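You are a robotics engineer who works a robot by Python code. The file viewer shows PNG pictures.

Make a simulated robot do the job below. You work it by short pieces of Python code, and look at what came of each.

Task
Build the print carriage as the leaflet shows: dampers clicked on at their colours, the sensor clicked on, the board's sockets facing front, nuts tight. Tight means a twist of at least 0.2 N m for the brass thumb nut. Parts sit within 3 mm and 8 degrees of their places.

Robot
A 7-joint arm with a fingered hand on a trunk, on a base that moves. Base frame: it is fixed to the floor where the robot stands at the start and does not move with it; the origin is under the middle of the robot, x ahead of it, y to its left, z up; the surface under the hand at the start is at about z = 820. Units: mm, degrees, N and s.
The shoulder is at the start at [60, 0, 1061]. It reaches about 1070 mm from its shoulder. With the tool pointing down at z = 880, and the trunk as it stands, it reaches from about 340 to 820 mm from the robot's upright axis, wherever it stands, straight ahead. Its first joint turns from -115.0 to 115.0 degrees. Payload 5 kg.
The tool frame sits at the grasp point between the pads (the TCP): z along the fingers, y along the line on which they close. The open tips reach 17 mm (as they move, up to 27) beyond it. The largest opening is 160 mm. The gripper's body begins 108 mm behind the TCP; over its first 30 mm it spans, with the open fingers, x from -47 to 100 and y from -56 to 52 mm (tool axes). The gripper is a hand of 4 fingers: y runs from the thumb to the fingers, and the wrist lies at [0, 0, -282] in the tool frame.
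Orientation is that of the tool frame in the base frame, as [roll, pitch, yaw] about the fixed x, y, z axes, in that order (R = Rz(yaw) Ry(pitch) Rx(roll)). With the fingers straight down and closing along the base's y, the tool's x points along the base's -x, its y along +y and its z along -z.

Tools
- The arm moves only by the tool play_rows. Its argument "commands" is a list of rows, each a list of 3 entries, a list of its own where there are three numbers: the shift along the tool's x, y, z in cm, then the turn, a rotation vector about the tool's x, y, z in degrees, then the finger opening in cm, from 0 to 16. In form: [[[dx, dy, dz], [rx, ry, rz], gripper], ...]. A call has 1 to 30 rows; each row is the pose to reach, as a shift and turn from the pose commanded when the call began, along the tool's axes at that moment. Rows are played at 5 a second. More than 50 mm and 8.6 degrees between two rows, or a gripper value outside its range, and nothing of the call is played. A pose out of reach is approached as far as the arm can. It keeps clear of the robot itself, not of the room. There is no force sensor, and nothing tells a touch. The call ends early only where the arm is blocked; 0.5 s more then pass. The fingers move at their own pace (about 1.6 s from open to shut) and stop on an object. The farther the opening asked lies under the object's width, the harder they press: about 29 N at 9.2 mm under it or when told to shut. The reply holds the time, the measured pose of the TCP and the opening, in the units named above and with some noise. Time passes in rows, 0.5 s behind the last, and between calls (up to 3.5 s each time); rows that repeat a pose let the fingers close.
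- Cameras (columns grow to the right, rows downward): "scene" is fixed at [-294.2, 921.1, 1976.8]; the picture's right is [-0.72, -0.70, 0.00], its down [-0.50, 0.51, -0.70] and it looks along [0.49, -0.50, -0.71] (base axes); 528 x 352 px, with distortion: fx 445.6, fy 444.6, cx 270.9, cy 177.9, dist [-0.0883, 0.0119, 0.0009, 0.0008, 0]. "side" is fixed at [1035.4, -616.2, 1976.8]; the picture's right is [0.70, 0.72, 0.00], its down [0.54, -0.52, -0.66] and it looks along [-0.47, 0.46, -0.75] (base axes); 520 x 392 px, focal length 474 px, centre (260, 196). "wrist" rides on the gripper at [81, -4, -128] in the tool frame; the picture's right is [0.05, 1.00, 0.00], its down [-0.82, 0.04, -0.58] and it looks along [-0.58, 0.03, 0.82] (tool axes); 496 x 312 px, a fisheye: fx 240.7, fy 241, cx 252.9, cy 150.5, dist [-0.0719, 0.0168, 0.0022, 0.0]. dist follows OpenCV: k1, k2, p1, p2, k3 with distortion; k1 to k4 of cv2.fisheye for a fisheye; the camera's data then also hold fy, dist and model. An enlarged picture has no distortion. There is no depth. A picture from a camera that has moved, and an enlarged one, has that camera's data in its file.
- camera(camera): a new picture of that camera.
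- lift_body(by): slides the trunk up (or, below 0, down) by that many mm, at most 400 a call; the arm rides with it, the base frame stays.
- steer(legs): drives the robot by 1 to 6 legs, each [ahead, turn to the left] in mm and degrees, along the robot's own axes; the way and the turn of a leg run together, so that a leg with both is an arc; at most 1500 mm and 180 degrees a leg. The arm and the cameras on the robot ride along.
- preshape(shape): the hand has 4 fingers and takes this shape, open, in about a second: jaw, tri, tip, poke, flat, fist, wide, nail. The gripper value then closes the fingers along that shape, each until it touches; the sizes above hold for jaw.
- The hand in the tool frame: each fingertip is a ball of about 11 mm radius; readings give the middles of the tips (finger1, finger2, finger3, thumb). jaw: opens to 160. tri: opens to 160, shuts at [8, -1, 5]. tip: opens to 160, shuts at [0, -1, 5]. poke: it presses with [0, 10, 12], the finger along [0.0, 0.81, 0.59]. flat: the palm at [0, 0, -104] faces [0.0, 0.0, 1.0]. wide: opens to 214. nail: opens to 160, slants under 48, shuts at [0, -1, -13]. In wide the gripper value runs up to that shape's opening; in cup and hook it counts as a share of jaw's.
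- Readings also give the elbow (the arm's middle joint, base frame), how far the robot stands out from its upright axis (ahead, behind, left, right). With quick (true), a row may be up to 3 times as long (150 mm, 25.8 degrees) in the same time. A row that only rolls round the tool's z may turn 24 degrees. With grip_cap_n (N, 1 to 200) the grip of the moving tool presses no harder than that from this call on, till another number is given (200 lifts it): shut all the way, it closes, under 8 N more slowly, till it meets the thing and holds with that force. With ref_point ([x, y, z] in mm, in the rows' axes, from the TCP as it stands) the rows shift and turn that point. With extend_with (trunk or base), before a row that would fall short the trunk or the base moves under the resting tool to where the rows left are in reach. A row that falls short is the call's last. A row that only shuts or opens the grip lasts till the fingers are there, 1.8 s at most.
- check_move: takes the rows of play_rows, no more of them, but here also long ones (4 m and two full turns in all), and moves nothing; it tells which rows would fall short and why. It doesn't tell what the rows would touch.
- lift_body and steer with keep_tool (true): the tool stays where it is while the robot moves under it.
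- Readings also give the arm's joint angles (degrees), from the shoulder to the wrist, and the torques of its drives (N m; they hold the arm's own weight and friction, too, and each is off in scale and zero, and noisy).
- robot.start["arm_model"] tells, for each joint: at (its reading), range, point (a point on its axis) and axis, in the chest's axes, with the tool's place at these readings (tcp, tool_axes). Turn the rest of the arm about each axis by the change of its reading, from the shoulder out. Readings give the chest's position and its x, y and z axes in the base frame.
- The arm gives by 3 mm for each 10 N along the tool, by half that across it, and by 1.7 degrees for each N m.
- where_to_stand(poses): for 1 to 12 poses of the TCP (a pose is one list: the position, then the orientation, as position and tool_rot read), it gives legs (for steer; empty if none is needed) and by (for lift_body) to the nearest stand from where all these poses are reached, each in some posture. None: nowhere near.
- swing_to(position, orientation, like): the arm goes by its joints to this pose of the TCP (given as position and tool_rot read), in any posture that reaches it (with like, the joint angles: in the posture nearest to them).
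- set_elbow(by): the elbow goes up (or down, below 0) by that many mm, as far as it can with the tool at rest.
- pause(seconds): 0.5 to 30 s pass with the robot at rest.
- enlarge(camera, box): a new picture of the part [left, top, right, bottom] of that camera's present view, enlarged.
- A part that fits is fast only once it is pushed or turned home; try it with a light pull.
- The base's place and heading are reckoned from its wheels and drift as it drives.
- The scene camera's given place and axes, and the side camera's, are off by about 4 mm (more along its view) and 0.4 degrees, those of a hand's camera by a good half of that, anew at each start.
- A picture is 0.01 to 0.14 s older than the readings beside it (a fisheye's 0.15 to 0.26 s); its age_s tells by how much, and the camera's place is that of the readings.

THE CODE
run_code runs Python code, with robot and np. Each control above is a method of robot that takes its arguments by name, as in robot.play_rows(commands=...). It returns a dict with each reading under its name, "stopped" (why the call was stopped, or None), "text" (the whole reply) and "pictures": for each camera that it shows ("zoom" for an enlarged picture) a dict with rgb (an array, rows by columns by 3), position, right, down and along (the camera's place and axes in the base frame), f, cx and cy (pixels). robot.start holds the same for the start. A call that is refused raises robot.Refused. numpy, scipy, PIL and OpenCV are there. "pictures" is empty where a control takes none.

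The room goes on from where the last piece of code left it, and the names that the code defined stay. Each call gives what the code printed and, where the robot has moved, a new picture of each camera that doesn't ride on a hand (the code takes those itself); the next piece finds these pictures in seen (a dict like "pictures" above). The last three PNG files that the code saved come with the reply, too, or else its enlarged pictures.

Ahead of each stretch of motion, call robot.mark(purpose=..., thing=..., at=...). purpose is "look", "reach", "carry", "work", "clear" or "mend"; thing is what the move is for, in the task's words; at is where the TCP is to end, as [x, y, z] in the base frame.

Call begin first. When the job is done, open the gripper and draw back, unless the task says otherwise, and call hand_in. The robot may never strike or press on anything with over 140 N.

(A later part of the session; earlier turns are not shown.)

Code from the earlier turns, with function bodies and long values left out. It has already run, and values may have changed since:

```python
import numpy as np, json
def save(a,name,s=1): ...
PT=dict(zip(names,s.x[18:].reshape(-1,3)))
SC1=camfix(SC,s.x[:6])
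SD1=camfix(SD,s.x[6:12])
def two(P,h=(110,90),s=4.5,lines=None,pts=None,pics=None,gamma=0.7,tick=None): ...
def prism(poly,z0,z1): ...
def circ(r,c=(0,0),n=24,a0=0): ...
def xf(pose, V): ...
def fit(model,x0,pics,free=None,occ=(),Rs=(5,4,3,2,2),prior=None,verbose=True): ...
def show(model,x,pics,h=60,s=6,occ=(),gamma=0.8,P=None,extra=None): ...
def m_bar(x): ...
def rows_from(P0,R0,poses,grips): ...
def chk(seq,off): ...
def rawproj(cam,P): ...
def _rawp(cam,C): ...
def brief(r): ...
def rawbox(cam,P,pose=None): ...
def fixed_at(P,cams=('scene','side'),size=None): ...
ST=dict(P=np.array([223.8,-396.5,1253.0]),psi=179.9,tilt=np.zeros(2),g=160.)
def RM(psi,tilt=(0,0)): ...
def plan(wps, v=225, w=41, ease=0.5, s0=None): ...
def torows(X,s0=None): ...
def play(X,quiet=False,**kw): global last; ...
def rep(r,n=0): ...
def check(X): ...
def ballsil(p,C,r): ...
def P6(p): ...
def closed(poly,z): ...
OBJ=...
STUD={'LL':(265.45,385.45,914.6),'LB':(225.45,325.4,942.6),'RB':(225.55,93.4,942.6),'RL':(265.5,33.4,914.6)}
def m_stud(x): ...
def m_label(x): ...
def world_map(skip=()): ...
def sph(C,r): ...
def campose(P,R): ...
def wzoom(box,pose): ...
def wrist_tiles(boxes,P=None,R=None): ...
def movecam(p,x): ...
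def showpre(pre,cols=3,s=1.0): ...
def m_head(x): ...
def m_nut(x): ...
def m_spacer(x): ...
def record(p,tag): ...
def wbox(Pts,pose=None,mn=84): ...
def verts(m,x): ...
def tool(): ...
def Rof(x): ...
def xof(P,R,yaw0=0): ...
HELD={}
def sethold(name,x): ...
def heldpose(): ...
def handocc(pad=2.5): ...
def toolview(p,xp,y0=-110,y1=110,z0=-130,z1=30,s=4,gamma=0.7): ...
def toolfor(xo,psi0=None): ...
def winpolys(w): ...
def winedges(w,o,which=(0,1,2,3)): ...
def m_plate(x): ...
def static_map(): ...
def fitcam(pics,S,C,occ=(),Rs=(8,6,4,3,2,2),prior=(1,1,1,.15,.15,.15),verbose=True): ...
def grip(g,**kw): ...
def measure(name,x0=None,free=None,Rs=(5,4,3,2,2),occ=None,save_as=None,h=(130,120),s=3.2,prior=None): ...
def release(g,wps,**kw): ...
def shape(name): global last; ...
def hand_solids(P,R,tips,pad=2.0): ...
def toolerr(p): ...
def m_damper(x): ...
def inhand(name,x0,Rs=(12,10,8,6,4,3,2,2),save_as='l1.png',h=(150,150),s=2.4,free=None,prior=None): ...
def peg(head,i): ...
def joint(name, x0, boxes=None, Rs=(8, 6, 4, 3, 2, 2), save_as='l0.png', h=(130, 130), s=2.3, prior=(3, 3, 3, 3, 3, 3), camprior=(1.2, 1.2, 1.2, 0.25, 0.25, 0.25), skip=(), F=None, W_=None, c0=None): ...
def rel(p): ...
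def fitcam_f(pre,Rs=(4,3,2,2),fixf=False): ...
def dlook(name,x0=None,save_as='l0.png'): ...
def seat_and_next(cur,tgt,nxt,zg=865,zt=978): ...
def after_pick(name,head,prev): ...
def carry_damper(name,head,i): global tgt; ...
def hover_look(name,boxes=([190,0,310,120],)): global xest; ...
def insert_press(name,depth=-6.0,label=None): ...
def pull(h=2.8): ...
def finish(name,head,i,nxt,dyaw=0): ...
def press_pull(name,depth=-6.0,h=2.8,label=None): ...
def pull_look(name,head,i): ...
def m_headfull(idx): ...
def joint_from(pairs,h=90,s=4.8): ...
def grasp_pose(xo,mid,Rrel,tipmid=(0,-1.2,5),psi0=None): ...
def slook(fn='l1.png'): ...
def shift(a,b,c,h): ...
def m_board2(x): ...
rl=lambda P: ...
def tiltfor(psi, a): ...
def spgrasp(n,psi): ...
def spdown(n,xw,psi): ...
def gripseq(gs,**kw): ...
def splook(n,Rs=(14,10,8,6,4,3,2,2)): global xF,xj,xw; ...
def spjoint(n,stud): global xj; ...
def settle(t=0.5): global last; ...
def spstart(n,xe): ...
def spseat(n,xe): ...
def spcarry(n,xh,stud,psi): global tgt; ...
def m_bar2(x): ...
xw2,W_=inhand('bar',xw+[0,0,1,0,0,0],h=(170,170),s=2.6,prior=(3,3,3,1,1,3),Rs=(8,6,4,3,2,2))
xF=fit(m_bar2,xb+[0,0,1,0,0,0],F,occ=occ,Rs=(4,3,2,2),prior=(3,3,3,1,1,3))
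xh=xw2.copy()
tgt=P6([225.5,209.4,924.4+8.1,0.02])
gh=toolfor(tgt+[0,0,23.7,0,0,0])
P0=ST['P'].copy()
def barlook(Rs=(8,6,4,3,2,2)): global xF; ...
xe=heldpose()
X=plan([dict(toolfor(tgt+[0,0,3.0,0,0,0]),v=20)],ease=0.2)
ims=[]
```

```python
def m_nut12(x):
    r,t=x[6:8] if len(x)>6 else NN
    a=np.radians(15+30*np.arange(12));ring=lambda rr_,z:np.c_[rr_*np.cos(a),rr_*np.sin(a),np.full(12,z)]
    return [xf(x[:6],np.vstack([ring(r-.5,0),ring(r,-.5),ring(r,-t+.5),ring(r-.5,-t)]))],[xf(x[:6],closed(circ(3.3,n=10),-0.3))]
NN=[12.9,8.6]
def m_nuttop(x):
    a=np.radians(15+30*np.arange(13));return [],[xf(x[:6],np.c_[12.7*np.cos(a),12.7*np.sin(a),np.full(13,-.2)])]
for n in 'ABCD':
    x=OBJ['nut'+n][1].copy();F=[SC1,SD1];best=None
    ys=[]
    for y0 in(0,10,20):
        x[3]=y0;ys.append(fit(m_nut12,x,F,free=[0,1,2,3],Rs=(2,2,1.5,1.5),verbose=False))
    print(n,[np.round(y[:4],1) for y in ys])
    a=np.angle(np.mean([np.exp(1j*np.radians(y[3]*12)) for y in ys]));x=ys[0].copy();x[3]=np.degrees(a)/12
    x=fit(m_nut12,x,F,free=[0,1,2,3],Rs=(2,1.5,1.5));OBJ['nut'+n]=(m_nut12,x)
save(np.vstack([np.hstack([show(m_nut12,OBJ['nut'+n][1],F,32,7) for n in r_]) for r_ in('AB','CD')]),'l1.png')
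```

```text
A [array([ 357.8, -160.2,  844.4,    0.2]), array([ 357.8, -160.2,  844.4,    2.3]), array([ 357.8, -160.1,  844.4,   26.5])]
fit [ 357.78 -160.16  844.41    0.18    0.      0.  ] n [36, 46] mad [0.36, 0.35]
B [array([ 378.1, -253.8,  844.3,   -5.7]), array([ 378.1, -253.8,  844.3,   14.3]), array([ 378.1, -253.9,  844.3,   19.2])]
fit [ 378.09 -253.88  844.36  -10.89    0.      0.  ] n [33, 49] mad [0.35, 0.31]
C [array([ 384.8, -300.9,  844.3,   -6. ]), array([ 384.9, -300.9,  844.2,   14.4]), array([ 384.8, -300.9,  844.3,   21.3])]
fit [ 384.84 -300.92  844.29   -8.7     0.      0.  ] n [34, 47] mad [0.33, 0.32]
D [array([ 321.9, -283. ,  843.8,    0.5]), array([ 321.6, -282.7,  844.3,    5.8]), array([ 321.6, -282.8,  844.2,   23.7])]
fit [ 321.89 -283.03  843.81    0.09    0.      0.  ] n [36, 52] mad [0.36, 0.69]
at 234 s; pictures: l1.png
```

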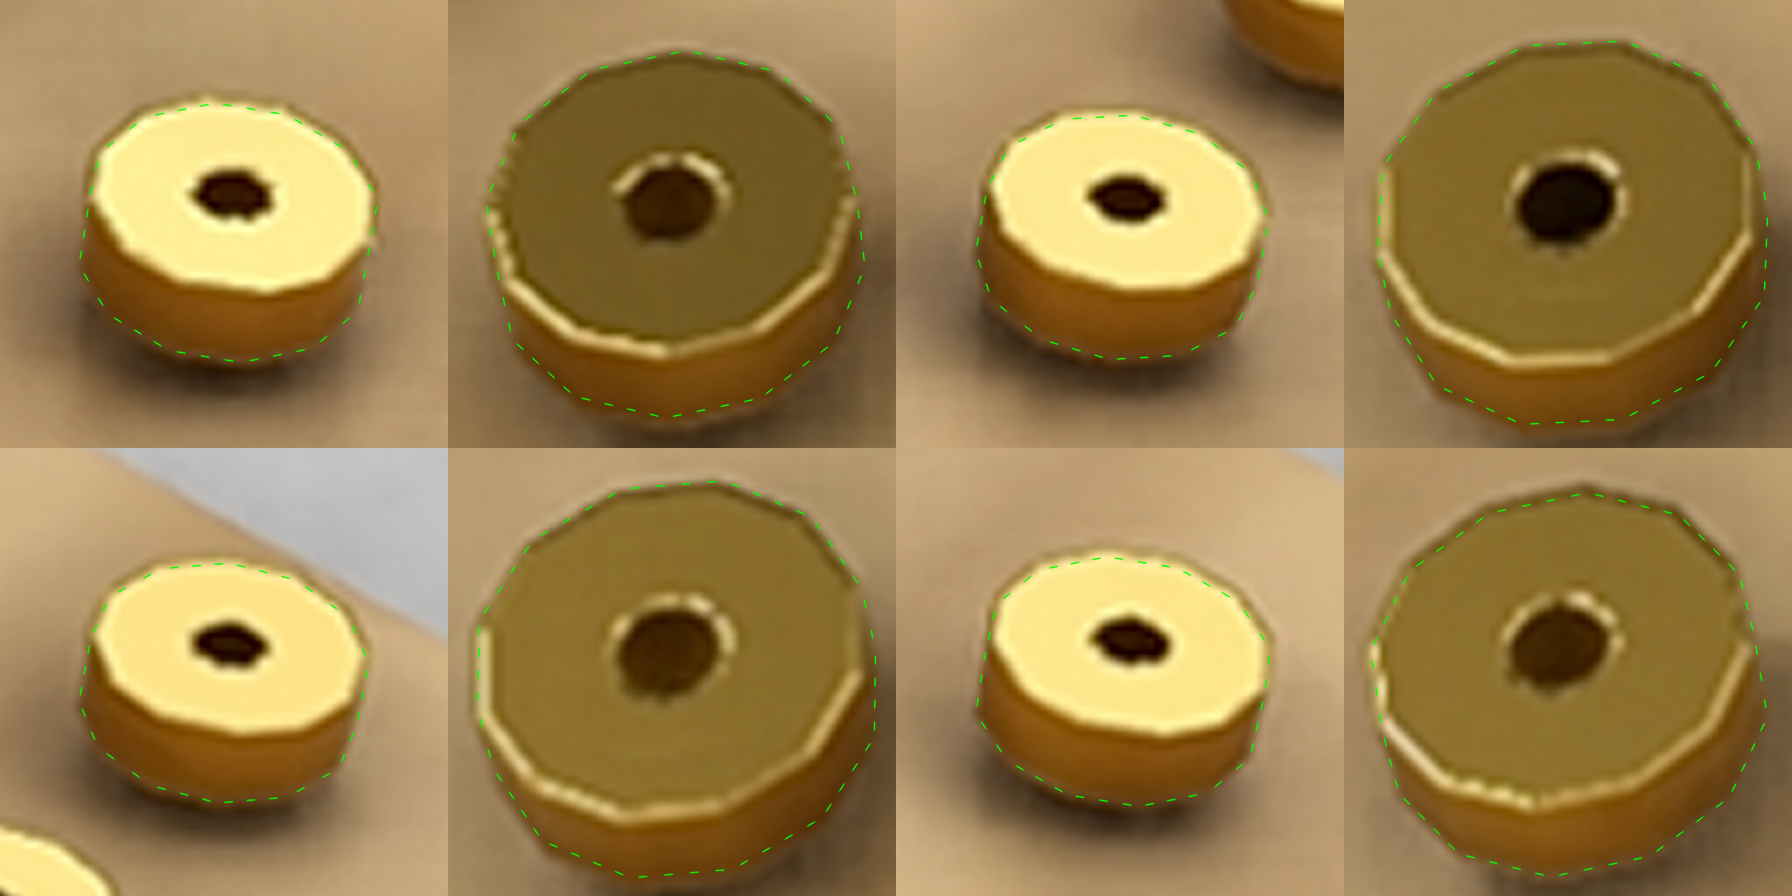

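```python
NN=[12.7,9.0]
OBJ['nutD'][1][2]=844.3
def nutgrasp(x,psi): return grasp_pose(x,(0,0,-3.2),Rof(P6(x)).T@RM(psi),tipmid=(0,-1.2,5),psi0=psi)
gn=nutgrasp(OBJ['nutA'][1],180.2);print(gn)
P0=ST['P'].copy();hov=gn['P']+[0,0,55]
X=release(30,[dict(P=P0+[0,0,18],v=90),dict(P=P0+[5,-10,58],psi=95,r=30),dict(gn,P=hov+[-14,45,52],psi=170,r=50),dict(gn,P=hov)],ease=0.45)
print(X.round(1))
if check(X):
    robot.mark(purpose='clear',thing='bar',at=rl(P0));play(X[:1])
    robot.mark(purpose='reach',thing='brass thumb nut',at=rl(gn['P']));play(X[1:]);shape('tip')
xbar=measure('bar',x0=tgt,save_as='l0.png',h=(240,200),s=1.9,prior=(3,3,3,1,1,3));print((xbar-tgt).round(2))
xn=OBJ['nutA'][1].copy()
xw,W_=inhand('nutA',xn,h=(170,170),s=2.6,free=[0,1,2,3],prior=(3,3,1,3,1,1),Rs=(10,8,6,4,3,2,2))
print('wrist - fixed',(xw-xn).round(2))
```

```text
{'P': array([ 357.77767601, -158.95652529,  846.20559324]), 'psi': np.float64(180.2), 'tilt': array([0., 0.])}
[[ 225.1  209.8  935.1   89.8   -0.2   -6.    30. ]
 [ 225.1  209.8  938.9   89.8   -0.2   -6.    30. ]
 [ 225.1  209.8  950.2   89.8   -0.2   -6.    30. ]
 [ 231.   196.3  983.7   95.2   -0.2   -5.9   30. ]
 [ 242.5  165.5  988.7  103.2   -0.2   -5.3   30. ]
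 [ 254.5  132.3  984.5  111.1   -0.1   -4.7   30. ]
 [ 266.6   99.   980.3  119.1   -0.1   -4.1   30. ]
 [ 278.7   65.7  976.   127.1   -0.1   -3.4   30. ]
 [ 290.7   32.4  971.8  135.    -0.1   -2.8   30. ]
 [ 302.8   -0.8  967.6  143.    -0.1   -2.2   30. ]
 [ 314.8  -34.1  963.4  150.9   -0.    -1.5   30. ]
 [ 326.9  -67.4  959.1  158.9   -0.    -0.9   30. ]
 [ 338.8 -101.   950.   166.8   -0.    -0.3   30. ]
 [ 349.9 -134.   928.5  174.5   -0.    -0.    30. ]
 [ 355.9 -152.9  908.2  178.8    0.     0.    30. ]
 [ 357.8 -159.   901.2  180.2    0.     0.    30. ]]
16 every row is in reach
rows 1 t 235.3 cmd [225.1 209.8 935.1] psi 89.8 g 30.0 | read-cmd [-0.3  1.   0.4] rot [0.06 0.1  0.15] grip 30.2
  tips [[30.3, 25.1, 6.2], [0.7, 24.9, 6.5], [-30.8, 25.2, 6.0], [-0.7, -26.6, 3.5]] 
  q [9.4, 10.6, 51.0, 140.3, -33.4, 35.7, 52.4] tau [0.31, -10.06, 1.15, -7.71, -0.11, -0.2, -0.12] cz 1145.8
rows 15 t 238.8 cmd [ 357.8 -159.   901.2] psi 180.2 g 30.0 | read-cmd [-0.3  0.4  1.4] rot [ 0. -0.  0.] grip 30.3
  tips [[30.3, 25.9, 6.3], [0.7, 24.9, 6.5], [-29.8, 25.6, 5.4], [-0.7, -26.6, 3.5]] 
  q [47.2, 26.6, 30.3, 121.6, -33.0, 43.1, -103.5] tau [-0.26, -19.81, 2.15, -7.33, -0.07, -0.1, -0.07] cz 1145.6
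rows 0 t 239.7 cmd [ 357.8 -159.   901.2] psi 180.2 g 160.0 | read-cmd [-0.3  0.5  1.6] rot [-0.  -0.  -0.1] grip 159.3
  tips [[30.4, 121.7, -11.7], [0.3, 89.3, 7.0], [-30.3, 123.5, -13.0], [0.1, -87.9, 5.9]] 
  q [47.1, 26.5, 30.3, 121.7, -33.0, 43.1, -103.3] tau [0.11, -19.46, 2.36, -7.63, 0.06, -0.02, -0.1] cz 1145.6
fit [224.93 208.74 931.78  -0.01   0.05  -2.57] n [322, 292] mad [0.19, 0.09]
[-0.57 -0.66 -0.72 -0.03  0.05 -2.57]
fit [ 356.93 -160.85  846.49    2.94    0.      0.  ] n [112] mad [0.16]
wrist - fixed [-0.86 -0.69  2.09  2.76  0.    0.  ]
at 240 s; pictures: scene, side, l0.png, l1.png
```

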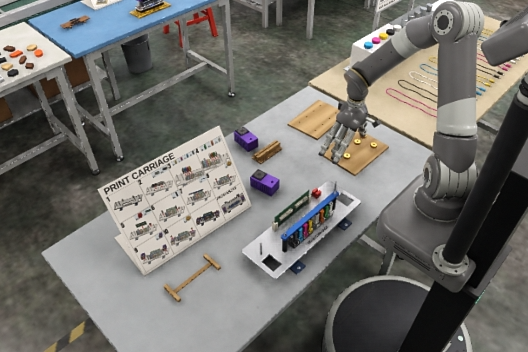

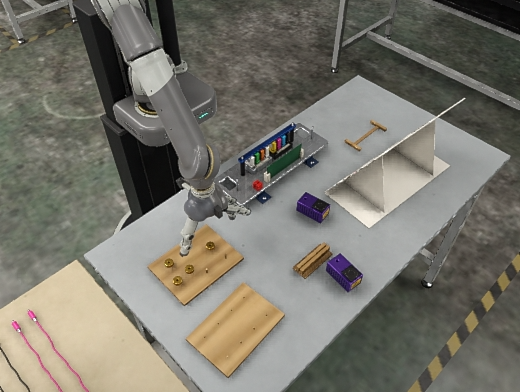

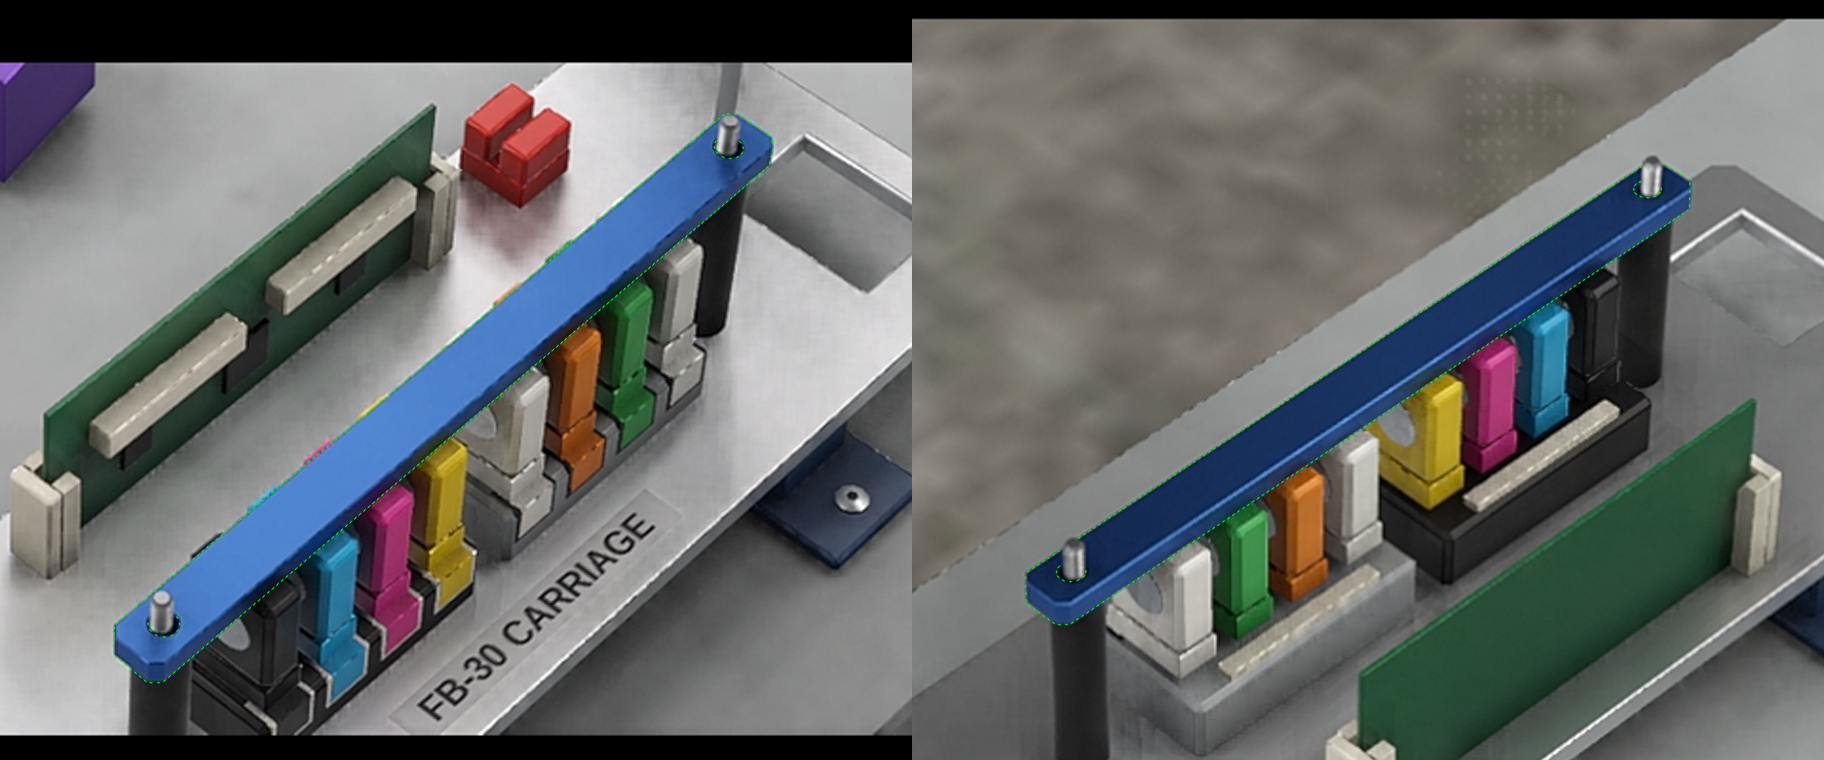

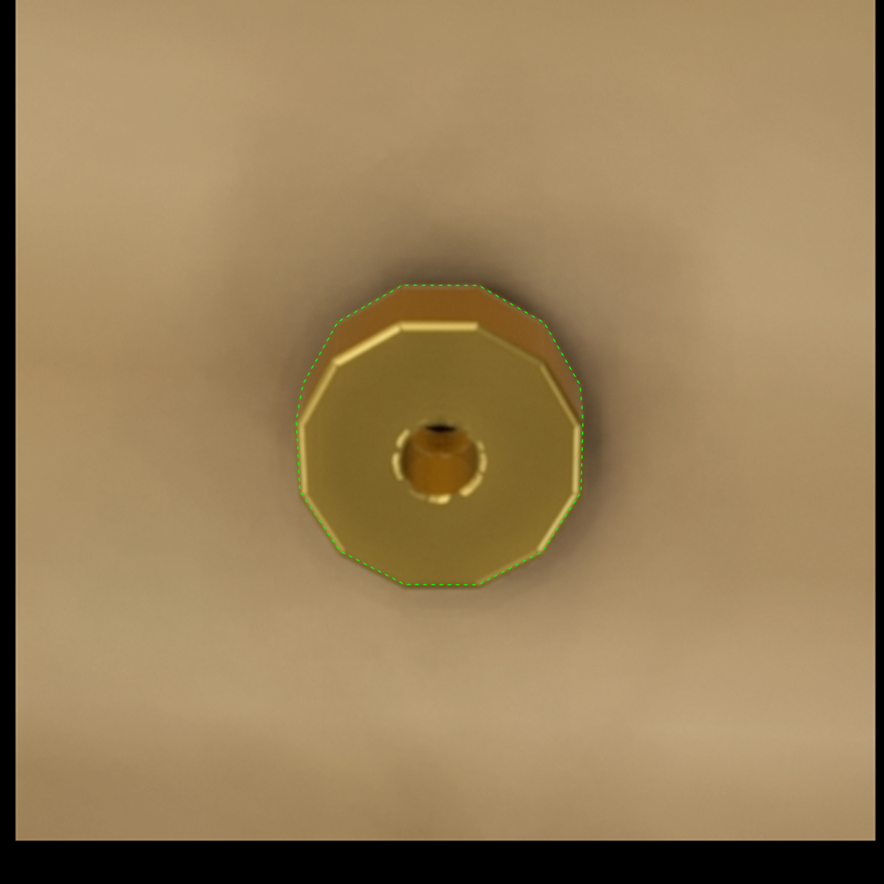

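```python
OBJ['bar']=(m_bar2,P6([225.0,208.8,931.9,0]))
xa=P6([358.1,-160.7,844.3,2.9])
gn=nutgrasp(xa,182.9)
X=plan([dict(gn,P=gn['P']+[0,0,24],g=36,r=3),dict(gn,v=40)],ease=0.3);X=np.vstack([X,X[-1:]])
if check(X): play(X)
def nutintool(n,xa):
    global xw
    xw,W_=inhand(n,xa,h=(170,170),s=2.6,free=[0,1,2,3],prior=(3,3,1,3,1,1),Rs=(12,10,8,6,4,3,2,2))
    P,R=tool();print('nut top in tool',(R.T@(xw[:3]-P)).round(2))
    Pw=P+np.array(last['fingertips'])[[1,3]]@R.T
    F=fixed_at(np.vstack([Pw,Pw-[0,0,15]]));save(two(Pw.mean(0),(75,60),6,pts=Pw,pics=F),'l2.png')
nutintool('nutA',xa)
```

```text
12 every row is in reach
rows 12 t 242.6 cmd [ 358.  -159.5  846.1] psi 182.9 g 36.0 | read-cmd [-0.4  0.   1.7] rot [-0.01  0.3  -0.2 ] grip 31.5
  tips [[30.2, 117.0, -7.9], [-0.2, 12.6, 1.9], [-29.6, 114.3, -7.0], [0.4, -30.1, 2.8]] 
  q [43.3, 33.3, 25.9, 121.7, -37.2, 35.8, -98.6] tau [0.31, -20.29, 2.84, -6.0, 0.2, 0.14, -0.13] cz 1145.5
fit [ 365.83 -159.99  831.3     2.55    0.      0.  ] n [20] mad [0.53]
nut top in tool [-7.75 -0.88 14.8 ]
at 243 s; pictures: scene, side, l1.png, l2.png
```

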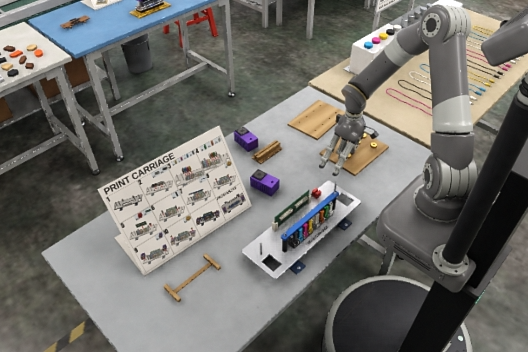

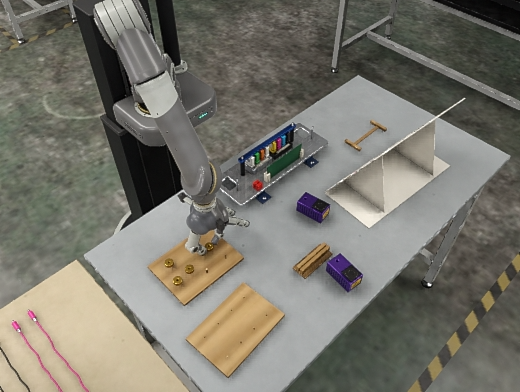

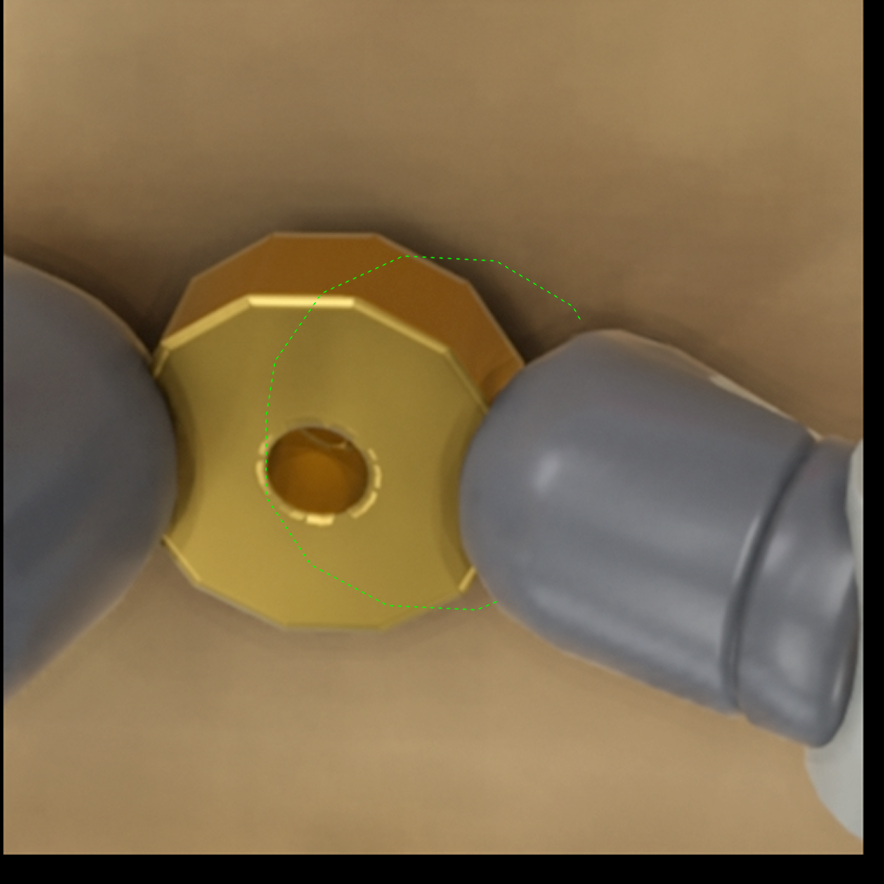

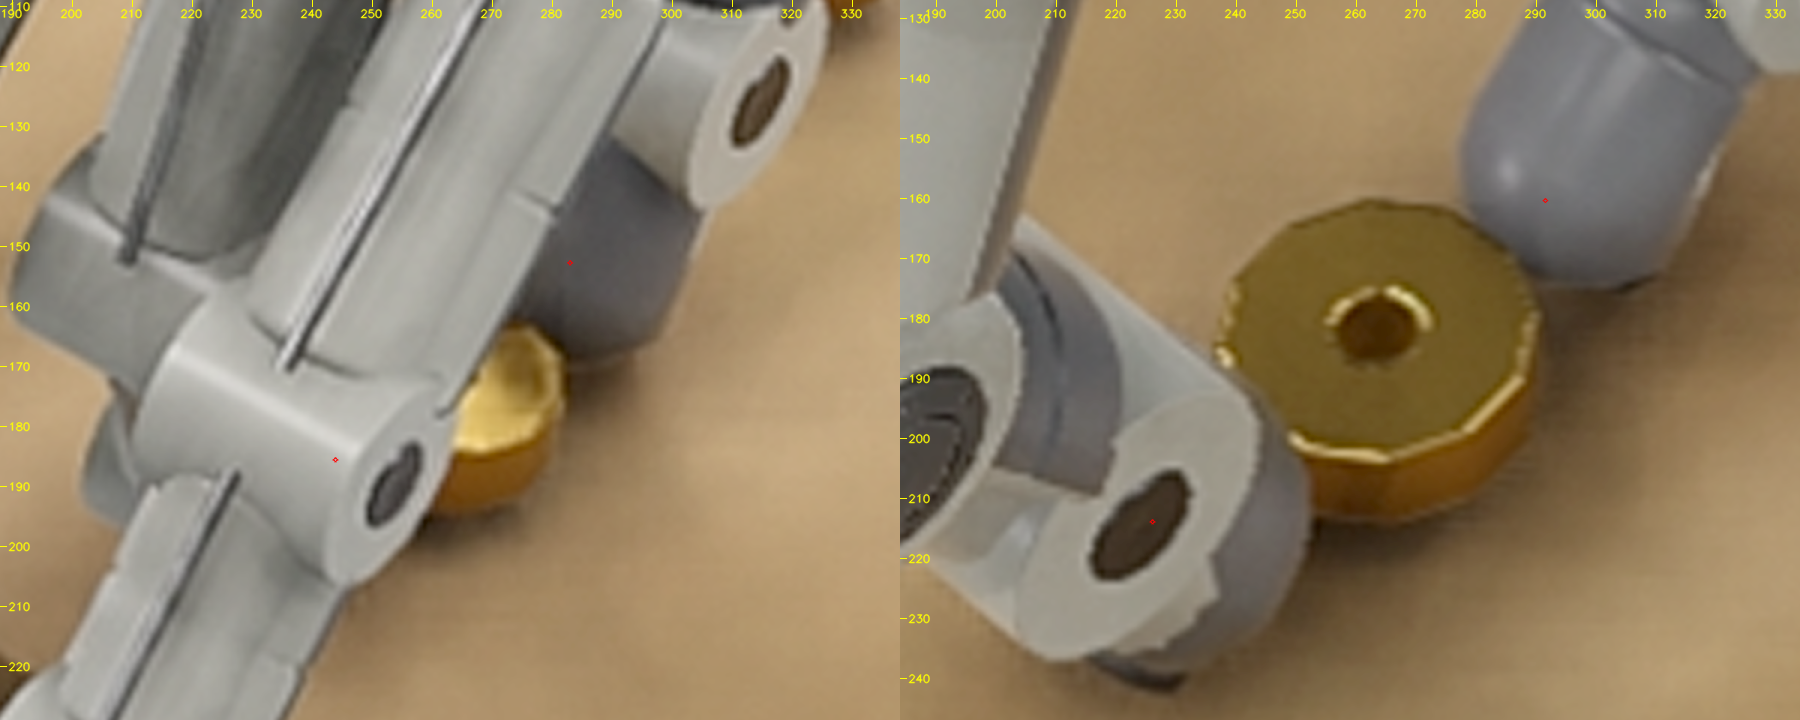

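```python
gripseq([14.5,14.5])
FN=[0,1,2,3,4,5]
xw,W_=inhand('nutA',xa+[0.4,-7.5,1,0,0,0],h=(170,170),s=2.6,prior=(3,3,1,3,3,3),Rs=(16,12,10,8,6,4,3,2,2))
P,R=tool();print('nut top in tool',(R.T@(xw[:3]-P)).round(2))
xF=measure('nutA',x0=xw-[0,0,1,0,0,0],save_as='l2.png',h=(60,50),s=7,prior=(3,3,3,1,3,3))
```

```text
rows 2 t 243.6 cmd [ 358.  -159.5  846.1] psi 182.9 g 14.5 | read-cmd [-0.   0.2  1.3] rot [-0.2   0.09 -0.2 ] grip 21.0
  tips [[29.9, 119.0, -9.8], [-0.4, 19.5, 5.5], [-30.1, 118.6, -10.5], [-0.5, -22.3, 4.0]] 
  q [43.2, 33.2, 25.8, 121.7, -37.3, 35.9, -98.5] tau [-0.76, -19.23, 2.75, -5.27, 0.23, -0.06, -0.04] cz 1145.5
fit [ 360.35 -165.45  843.84   18.45   22.77   17.93] n [52] mad [0.34]
nut top in tool [-2.01 -6.05  2.26]
fit [ 360.77 -164.24  847.11   18.55   21.15   16.22] n [5, 32] mad [0.38, 0.57]
at 244 s; pictures: scene, side, l1.png, l2.png
```

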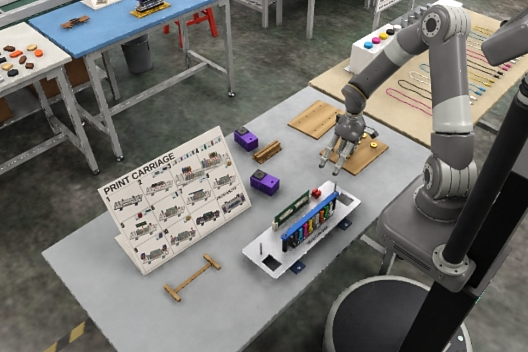

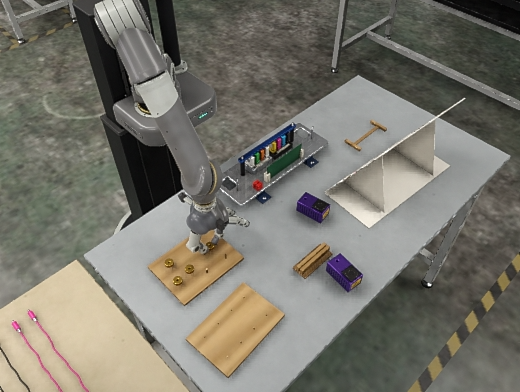

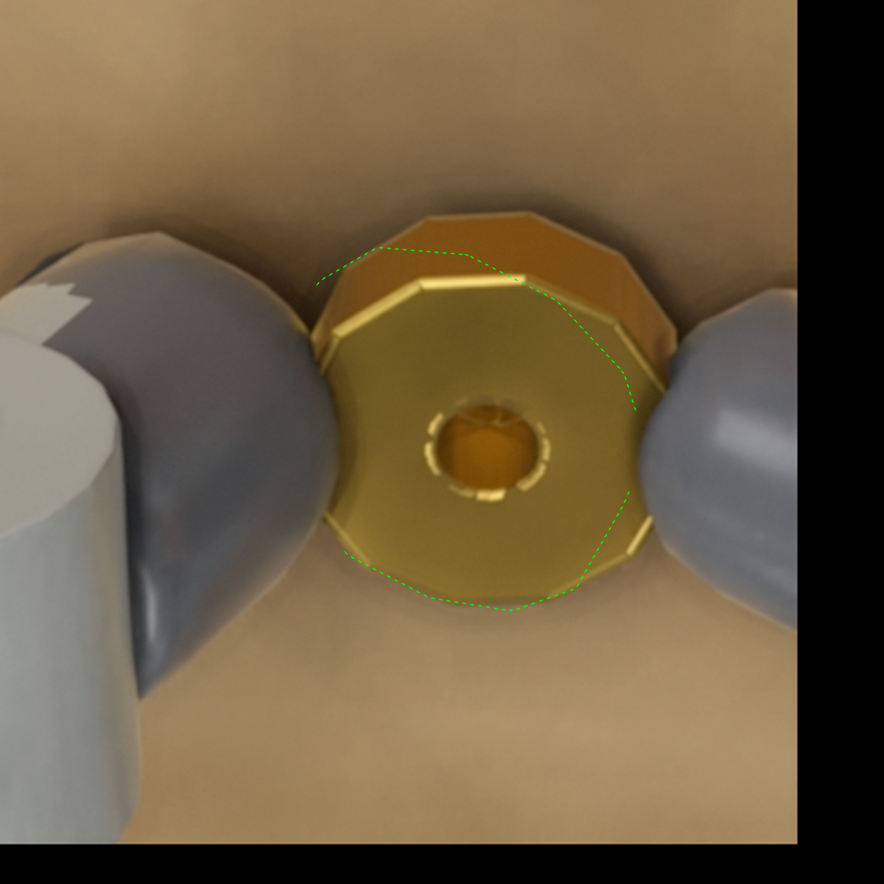

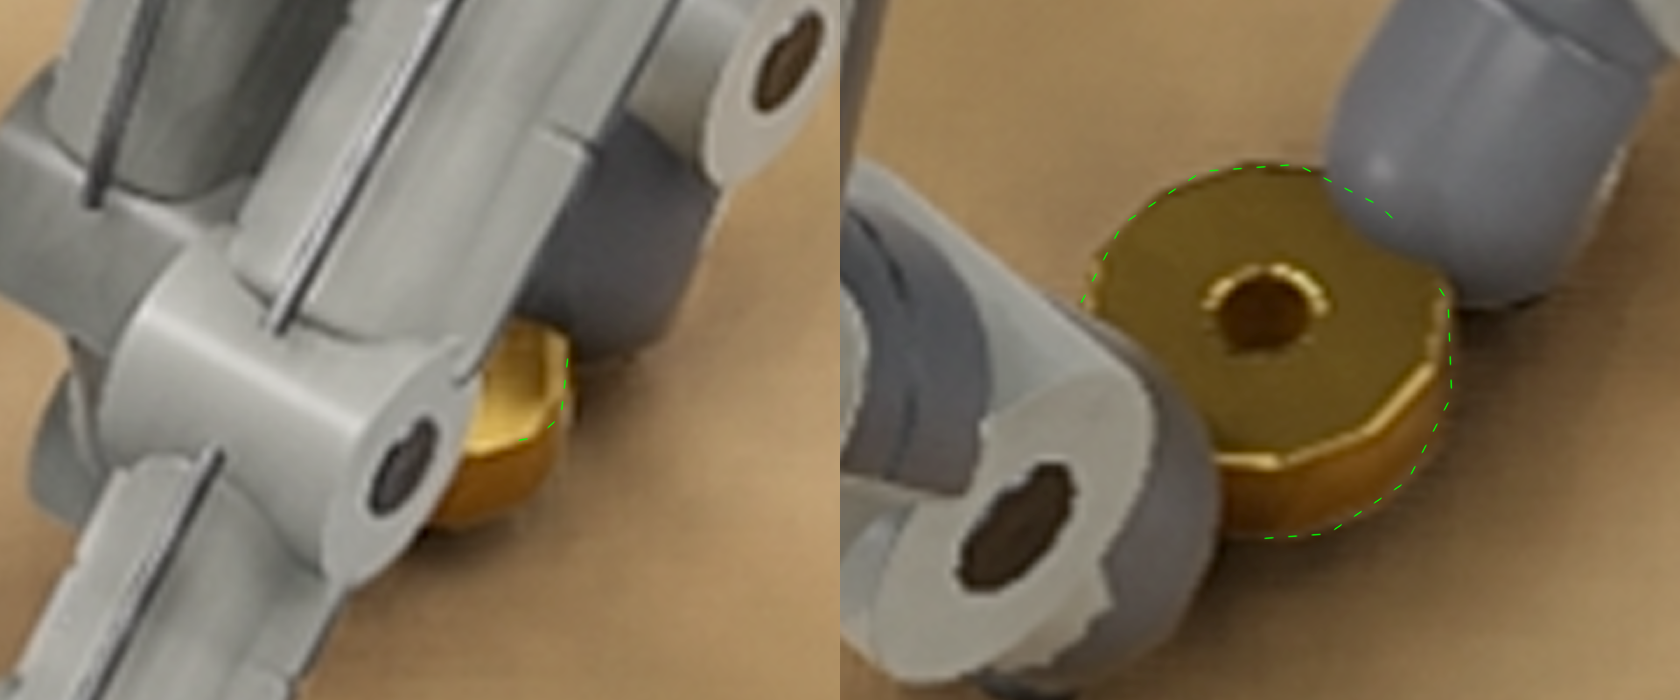

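```python
def m_nut12(x):
    r,t=x[6:8] if len(x)>6 else NN
    a=np.radians(15+30*np.arange(12));ring=lambda rr_,z:np.c_[rr_*np.cos(a),rr_*np.sin(a),np.full(12,z)]
    return [xf(x[:6],np.vstack([ring(r-.5,0),ring(r,-.5),ring(r,-t+.5),ring(r-.5,-t)]))],[xf(x[:6],closed(circ(3.3,n=12),0.02))]
for n in 'ABCD': OBJ['nut'+n]=(m_nut12,OBJ['nut'+n][1])
def nutocc():
    P,R=tool();t=np.array(last['fingertips'])
    return hand_solids(P,R,t,pad=0.5)
def nutwrist(x0,Rs=(12,10,8,6,4,3,2,2),prior=(2,2,1,5,3,3),free=None,fn='l1.png',occ=()):
    W_=wrist_tiles([wbox(verts(m_nut12,x0),mn=84)]);o=nutocc()+list(occ)
    x=fit(m_nut12,x0,W_,occ=o,Rs=Rs,free=free,prior=prior)
    if fn: save(show(m_nut12,x,W_,(130,130),3.4,occ=o),fn)
    P,R=tool();print('nut top in tool',(R.T@(x[:3]-P)).round(2),'axis in tool',(R.T@Rof(x)[:,2]).round(3))
    return x
x0=xa+[0,-0.3,0.5,1,0,0]
x1=nutwrist(x0,free=[0,1,3]);xw=nutwrist(x1,Rs=(4,3,2,2))
F=fixed_at(verts(m_nut12,xw));xF=fit(m_nut12,x1,F,occ=handocc(),Rs=(4,3,2,2),prior=(2,2,2,3,3,3))
save(show(m_nut12,xF,F,(60,50),7,occ=handocc()),'l2.png')
```

```text
fit [ 356.66 -161.02  844.8     8.83    0.      0.  ] n [134] mad [0.23]
nut top in tool [ 1.46 -1.44  1.3 ] axis in tool [-0.  0. -1.]
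fit [ 355.68 -161.17  846.71    9.72    1.92   -1.32] n [148] mad [0.15]
nut top in tool [ 2.44 -1.55 -0.61] axis in tool [ 0.025 -0.032 -0.999]
fit [ 357.88 -161.2   844.5     9.42    2.09    5.63] n [10, 41] mad [0.25, 0.23]
at 244 s; pictures: l1.png, l2.png
```

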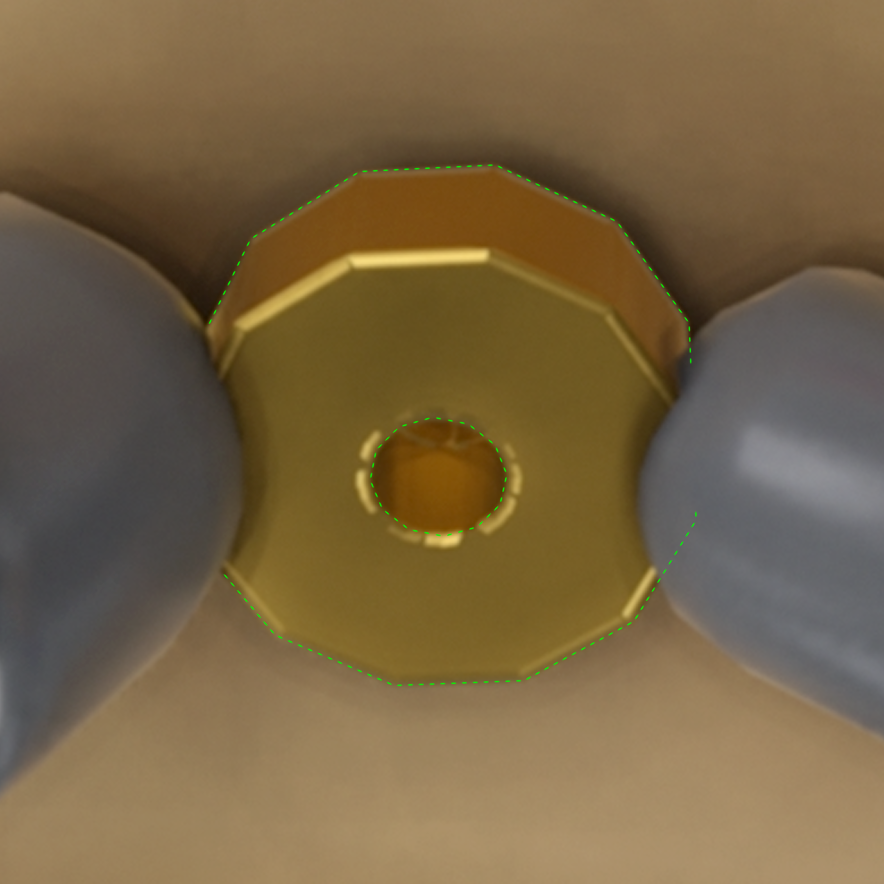

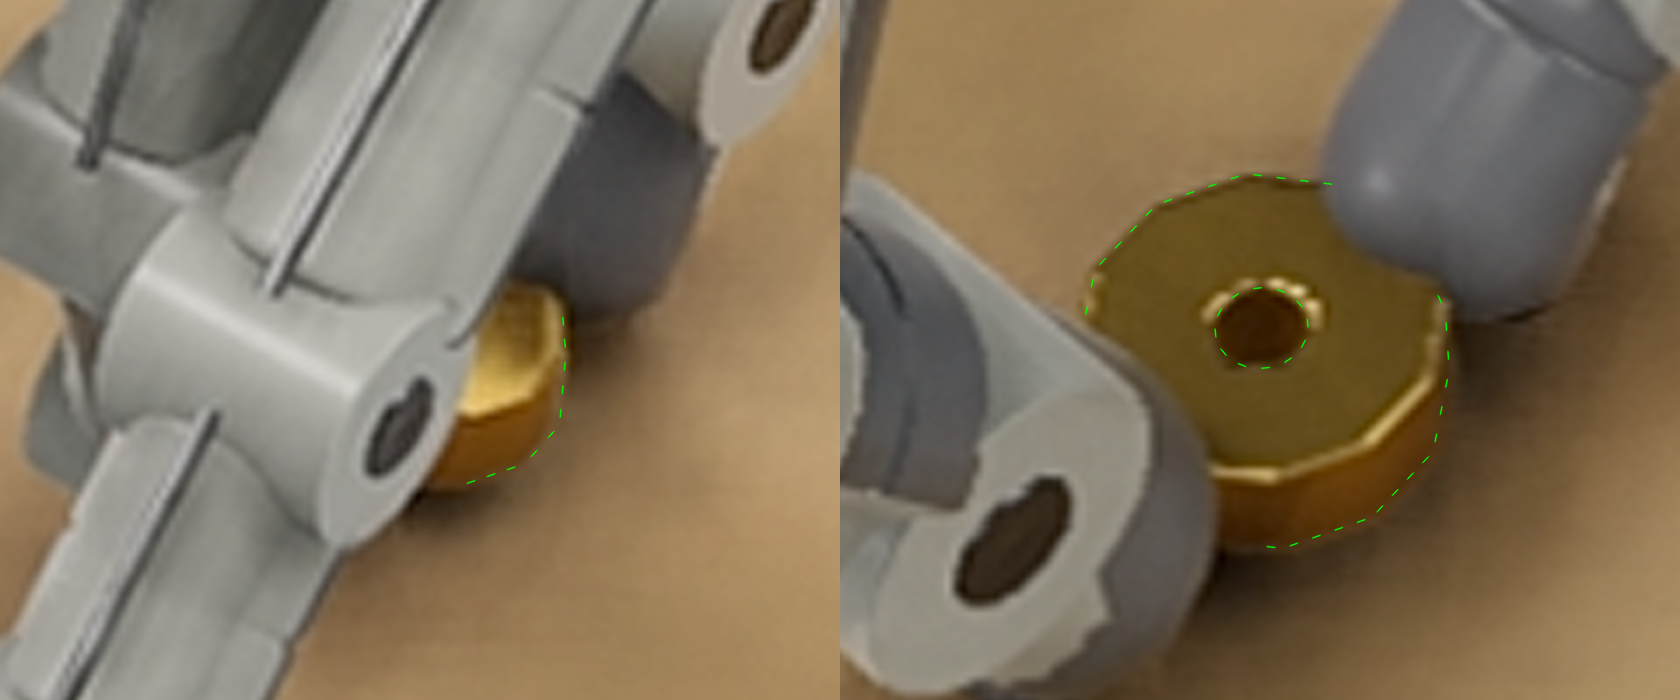

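```python
W_=wrist_tiles([wbox(verts(m_nut12,x1),mn=84)])
xx=fit(m_nut12,np.r_[357.6,-161.0,843.2,9.3,1.5,0,12.9,9.2],W_,free=[0,1,3,4,6,7],occ=nutocc(),Rs=(4,3,2,2))
NN=list(xx[6:8]);xh=xx[:6].copy()
sethold('nutA',xh);print(HELD['t'].round(2))
def nutpose(axis_xy,ztop,psi,h=None):
    # tool upright; the nut's bore (taken 10 mm under its top) on the given vertical line
    t=HELD['t']+HELD['R']@[0,0,-10.] if h is None else np.array(h,float);R=RM(psi)
    P=np.r_[axis_xy,0]-R@t;P[2]=ztop+HELD['t'][2]
    return dict(P=P,psi=psi,tilt=np.zeros(2))
def nutcarry(stud,psi,zc,gap=3.5,lift=60,r1=45):
    s=STUD[stud];gh=nutpose(s[:2],s[2]+gap+14.5,psi);P0=ST['P'].copy();p0=ST['psi']
    d=gh['P']-P0;d[2]=0;u=d/np.linalg.norm(d)
    X=plan([dict(P=P0+[0,0,14],v=70),dict(P=np.r_[P0[:2]+u[:2]*30,zc],psi=p0+(psi-p0)*0.18,r=70),dict(gh,P=np.r_[gh['P'][:2]-u[:2]*25,max(zc,gh['P'][2]+15)],psi=psi-(psi-p0)*0.04,r=30),dict(gh,v=70)],v=200)
    X=np.vstack([X,X[-1:]]);print(X.round(1))
    if check(X):
        robot.mark(purpose='carry',thing='brass thumb nut',at=rl(gh['P']-[0,0,gap]));play(X)
nutcarry('RB',258,982)
```

```text
fit [ 357.89 -160.99  843.2     9.22    0.86    0.     12.92    9.48] n [142] mad [0.19]
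[ 0.23 -1.48  2.9 ]
[[ 358.  -159.5  848.8  182.9    0.     0.    14.5]
 [ 358.  -159.5  857.   182.9    0.     0.    14.5]
 [ 354.9 -153.5  887.7  186.     0.     0.    14.5]
 [ 350.2 -144.7  925.8  190.3    0.     0.    14.5]
 [ 340.8 -126.9  959.3  197.1    0.     0.    14.5]
 [ 327.5 -101.6  976.8  205.2    0.     0.    14.5]
 [ 313.   -74.2  982.   213.2    0.     0.    14.5]
 [ 298.1  -45.9  982.   221.3    0.     0.    14.5]
 [ 283.1  -17.6  982.   229.4    0.     0.    14.5]
 [ 268.2   10.7  982.   237.5    0.     0.    14.5]
 [ 253.3   39.   982.   245.6    0.     0.    14.5]
 [ 238.4   67.1  978.7  253.1    0.     0.    14.5]
 [ 229.1   84.8  970.3  256.6    0.     0.    14.5]
 [ 225.3   91.9  965.1  257.7    0.     0.    14.5]
 [ 224.3   93.9  963.5  258.     0.     0.    14.5]
 [ 224.3   93.9  963.5  258.     0.     0.    14.5]]
16 every row is in reach
rows 16 t 247.2 cmd [224.3  93.9 963.5] psi 258.0 g 14.5 | read-cmd [1.4 0.8 0.2] rot [-0.08  0.12  0.2 ] grip 20.3
  tips [[30.5, 94.5, 4.0], [-0.4, 18.9, 6.6], [-29.5, 95.2, 5.2], [0.0, -21.5, 3.5]] 
  q [43.1, -3.0, 60.7, 143.8, -7.4, 43.9, -165.4] tau [0.28, -3.6, -1.44, -8.42, 0.11, 0.11, -0.12] cz 1145.6
at 247 s; pictures: scene, side, 700_zoom.png
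```

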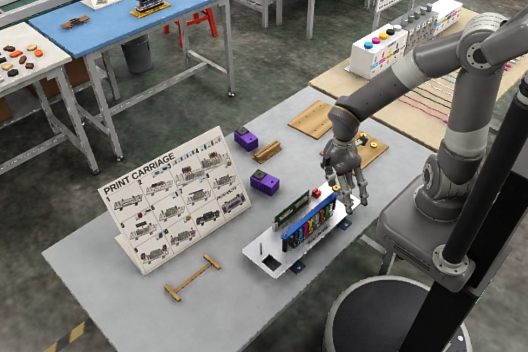

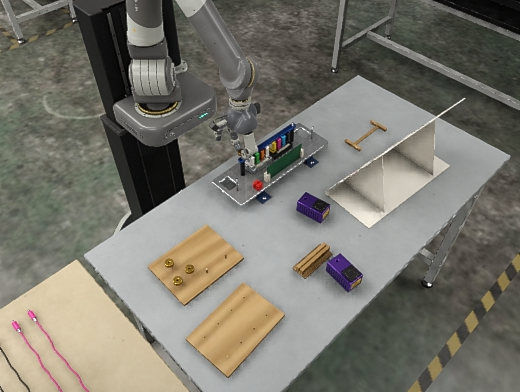

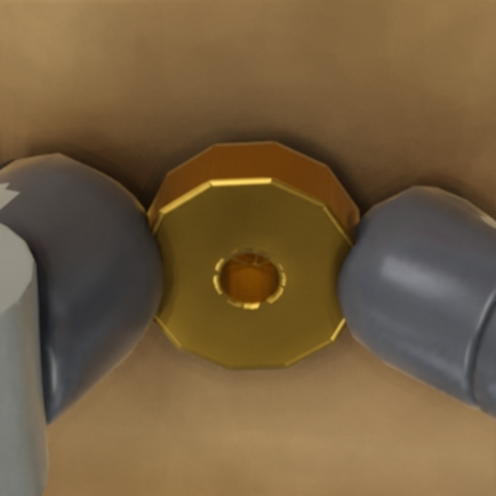

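```python
def m_nutfull(x):
    S,C=m_nut12(x[:6]);return S+[xf(x[:6],prism(circ(HUB,n=12),-14.5,-8))],C
HUB=6.0
def nutlook(stud,x0=None,Rs=(8,6,4,3,2,2),prior=(2,2,2,5,2,2),pics=True):
    global xw,xF,F
    x0=heldpose() if x0 is None else x0;s=np.array(STUD[stud])
    xw=nutwrist(x0,Rs=Rs,prior=(2,2,.5,5,2,2),fn='l1.png' if pics else None)
    occ=handocc(1.5);F=fixed_at(np.vstack([verts(m_nutfull,xw),s-[0,0,15]]))
    xF=fit(m_nut12,xw+[0,0,.8,0,0,0],F,occ=occ,Rs=(5,4,3,2,2),prior=(2,2,2,1,.7,.7))
    print('wrist - stud',(xw[:3]-s).round(2),'fixed - stud',(xF[:3]-s).round(2))
    if pics: save(show(m_nutfull,xF,F,(60,55),7,occ=occ,extra=[closed(circ(3,s[:2],12),s[2]-1)]),'l0.png')
nutlook('RB')
save(robot.camera(camera='wrist')['pictures']['wrist']['rgb'],'l2.png',2.5)
```

```text
fit [224.73  94.6  959.33  83.4   -0.08  -5.38] n [127] mad [0.24]
nut top in tool [-0.78 -0.28  4.17] axis in tool [ 0.018  0.092 -0.996]
fit [223.61  93.01 961.34  83.78   1.2   -4.84] n [30, 27] mad [0.17, 0.22]
wrist - stud [-0.82  1.2  16.73] fixed - stud [-1.94 -0.39 18.74]
at 247 s; pictures: l1.png, l0.png, l2.png
```

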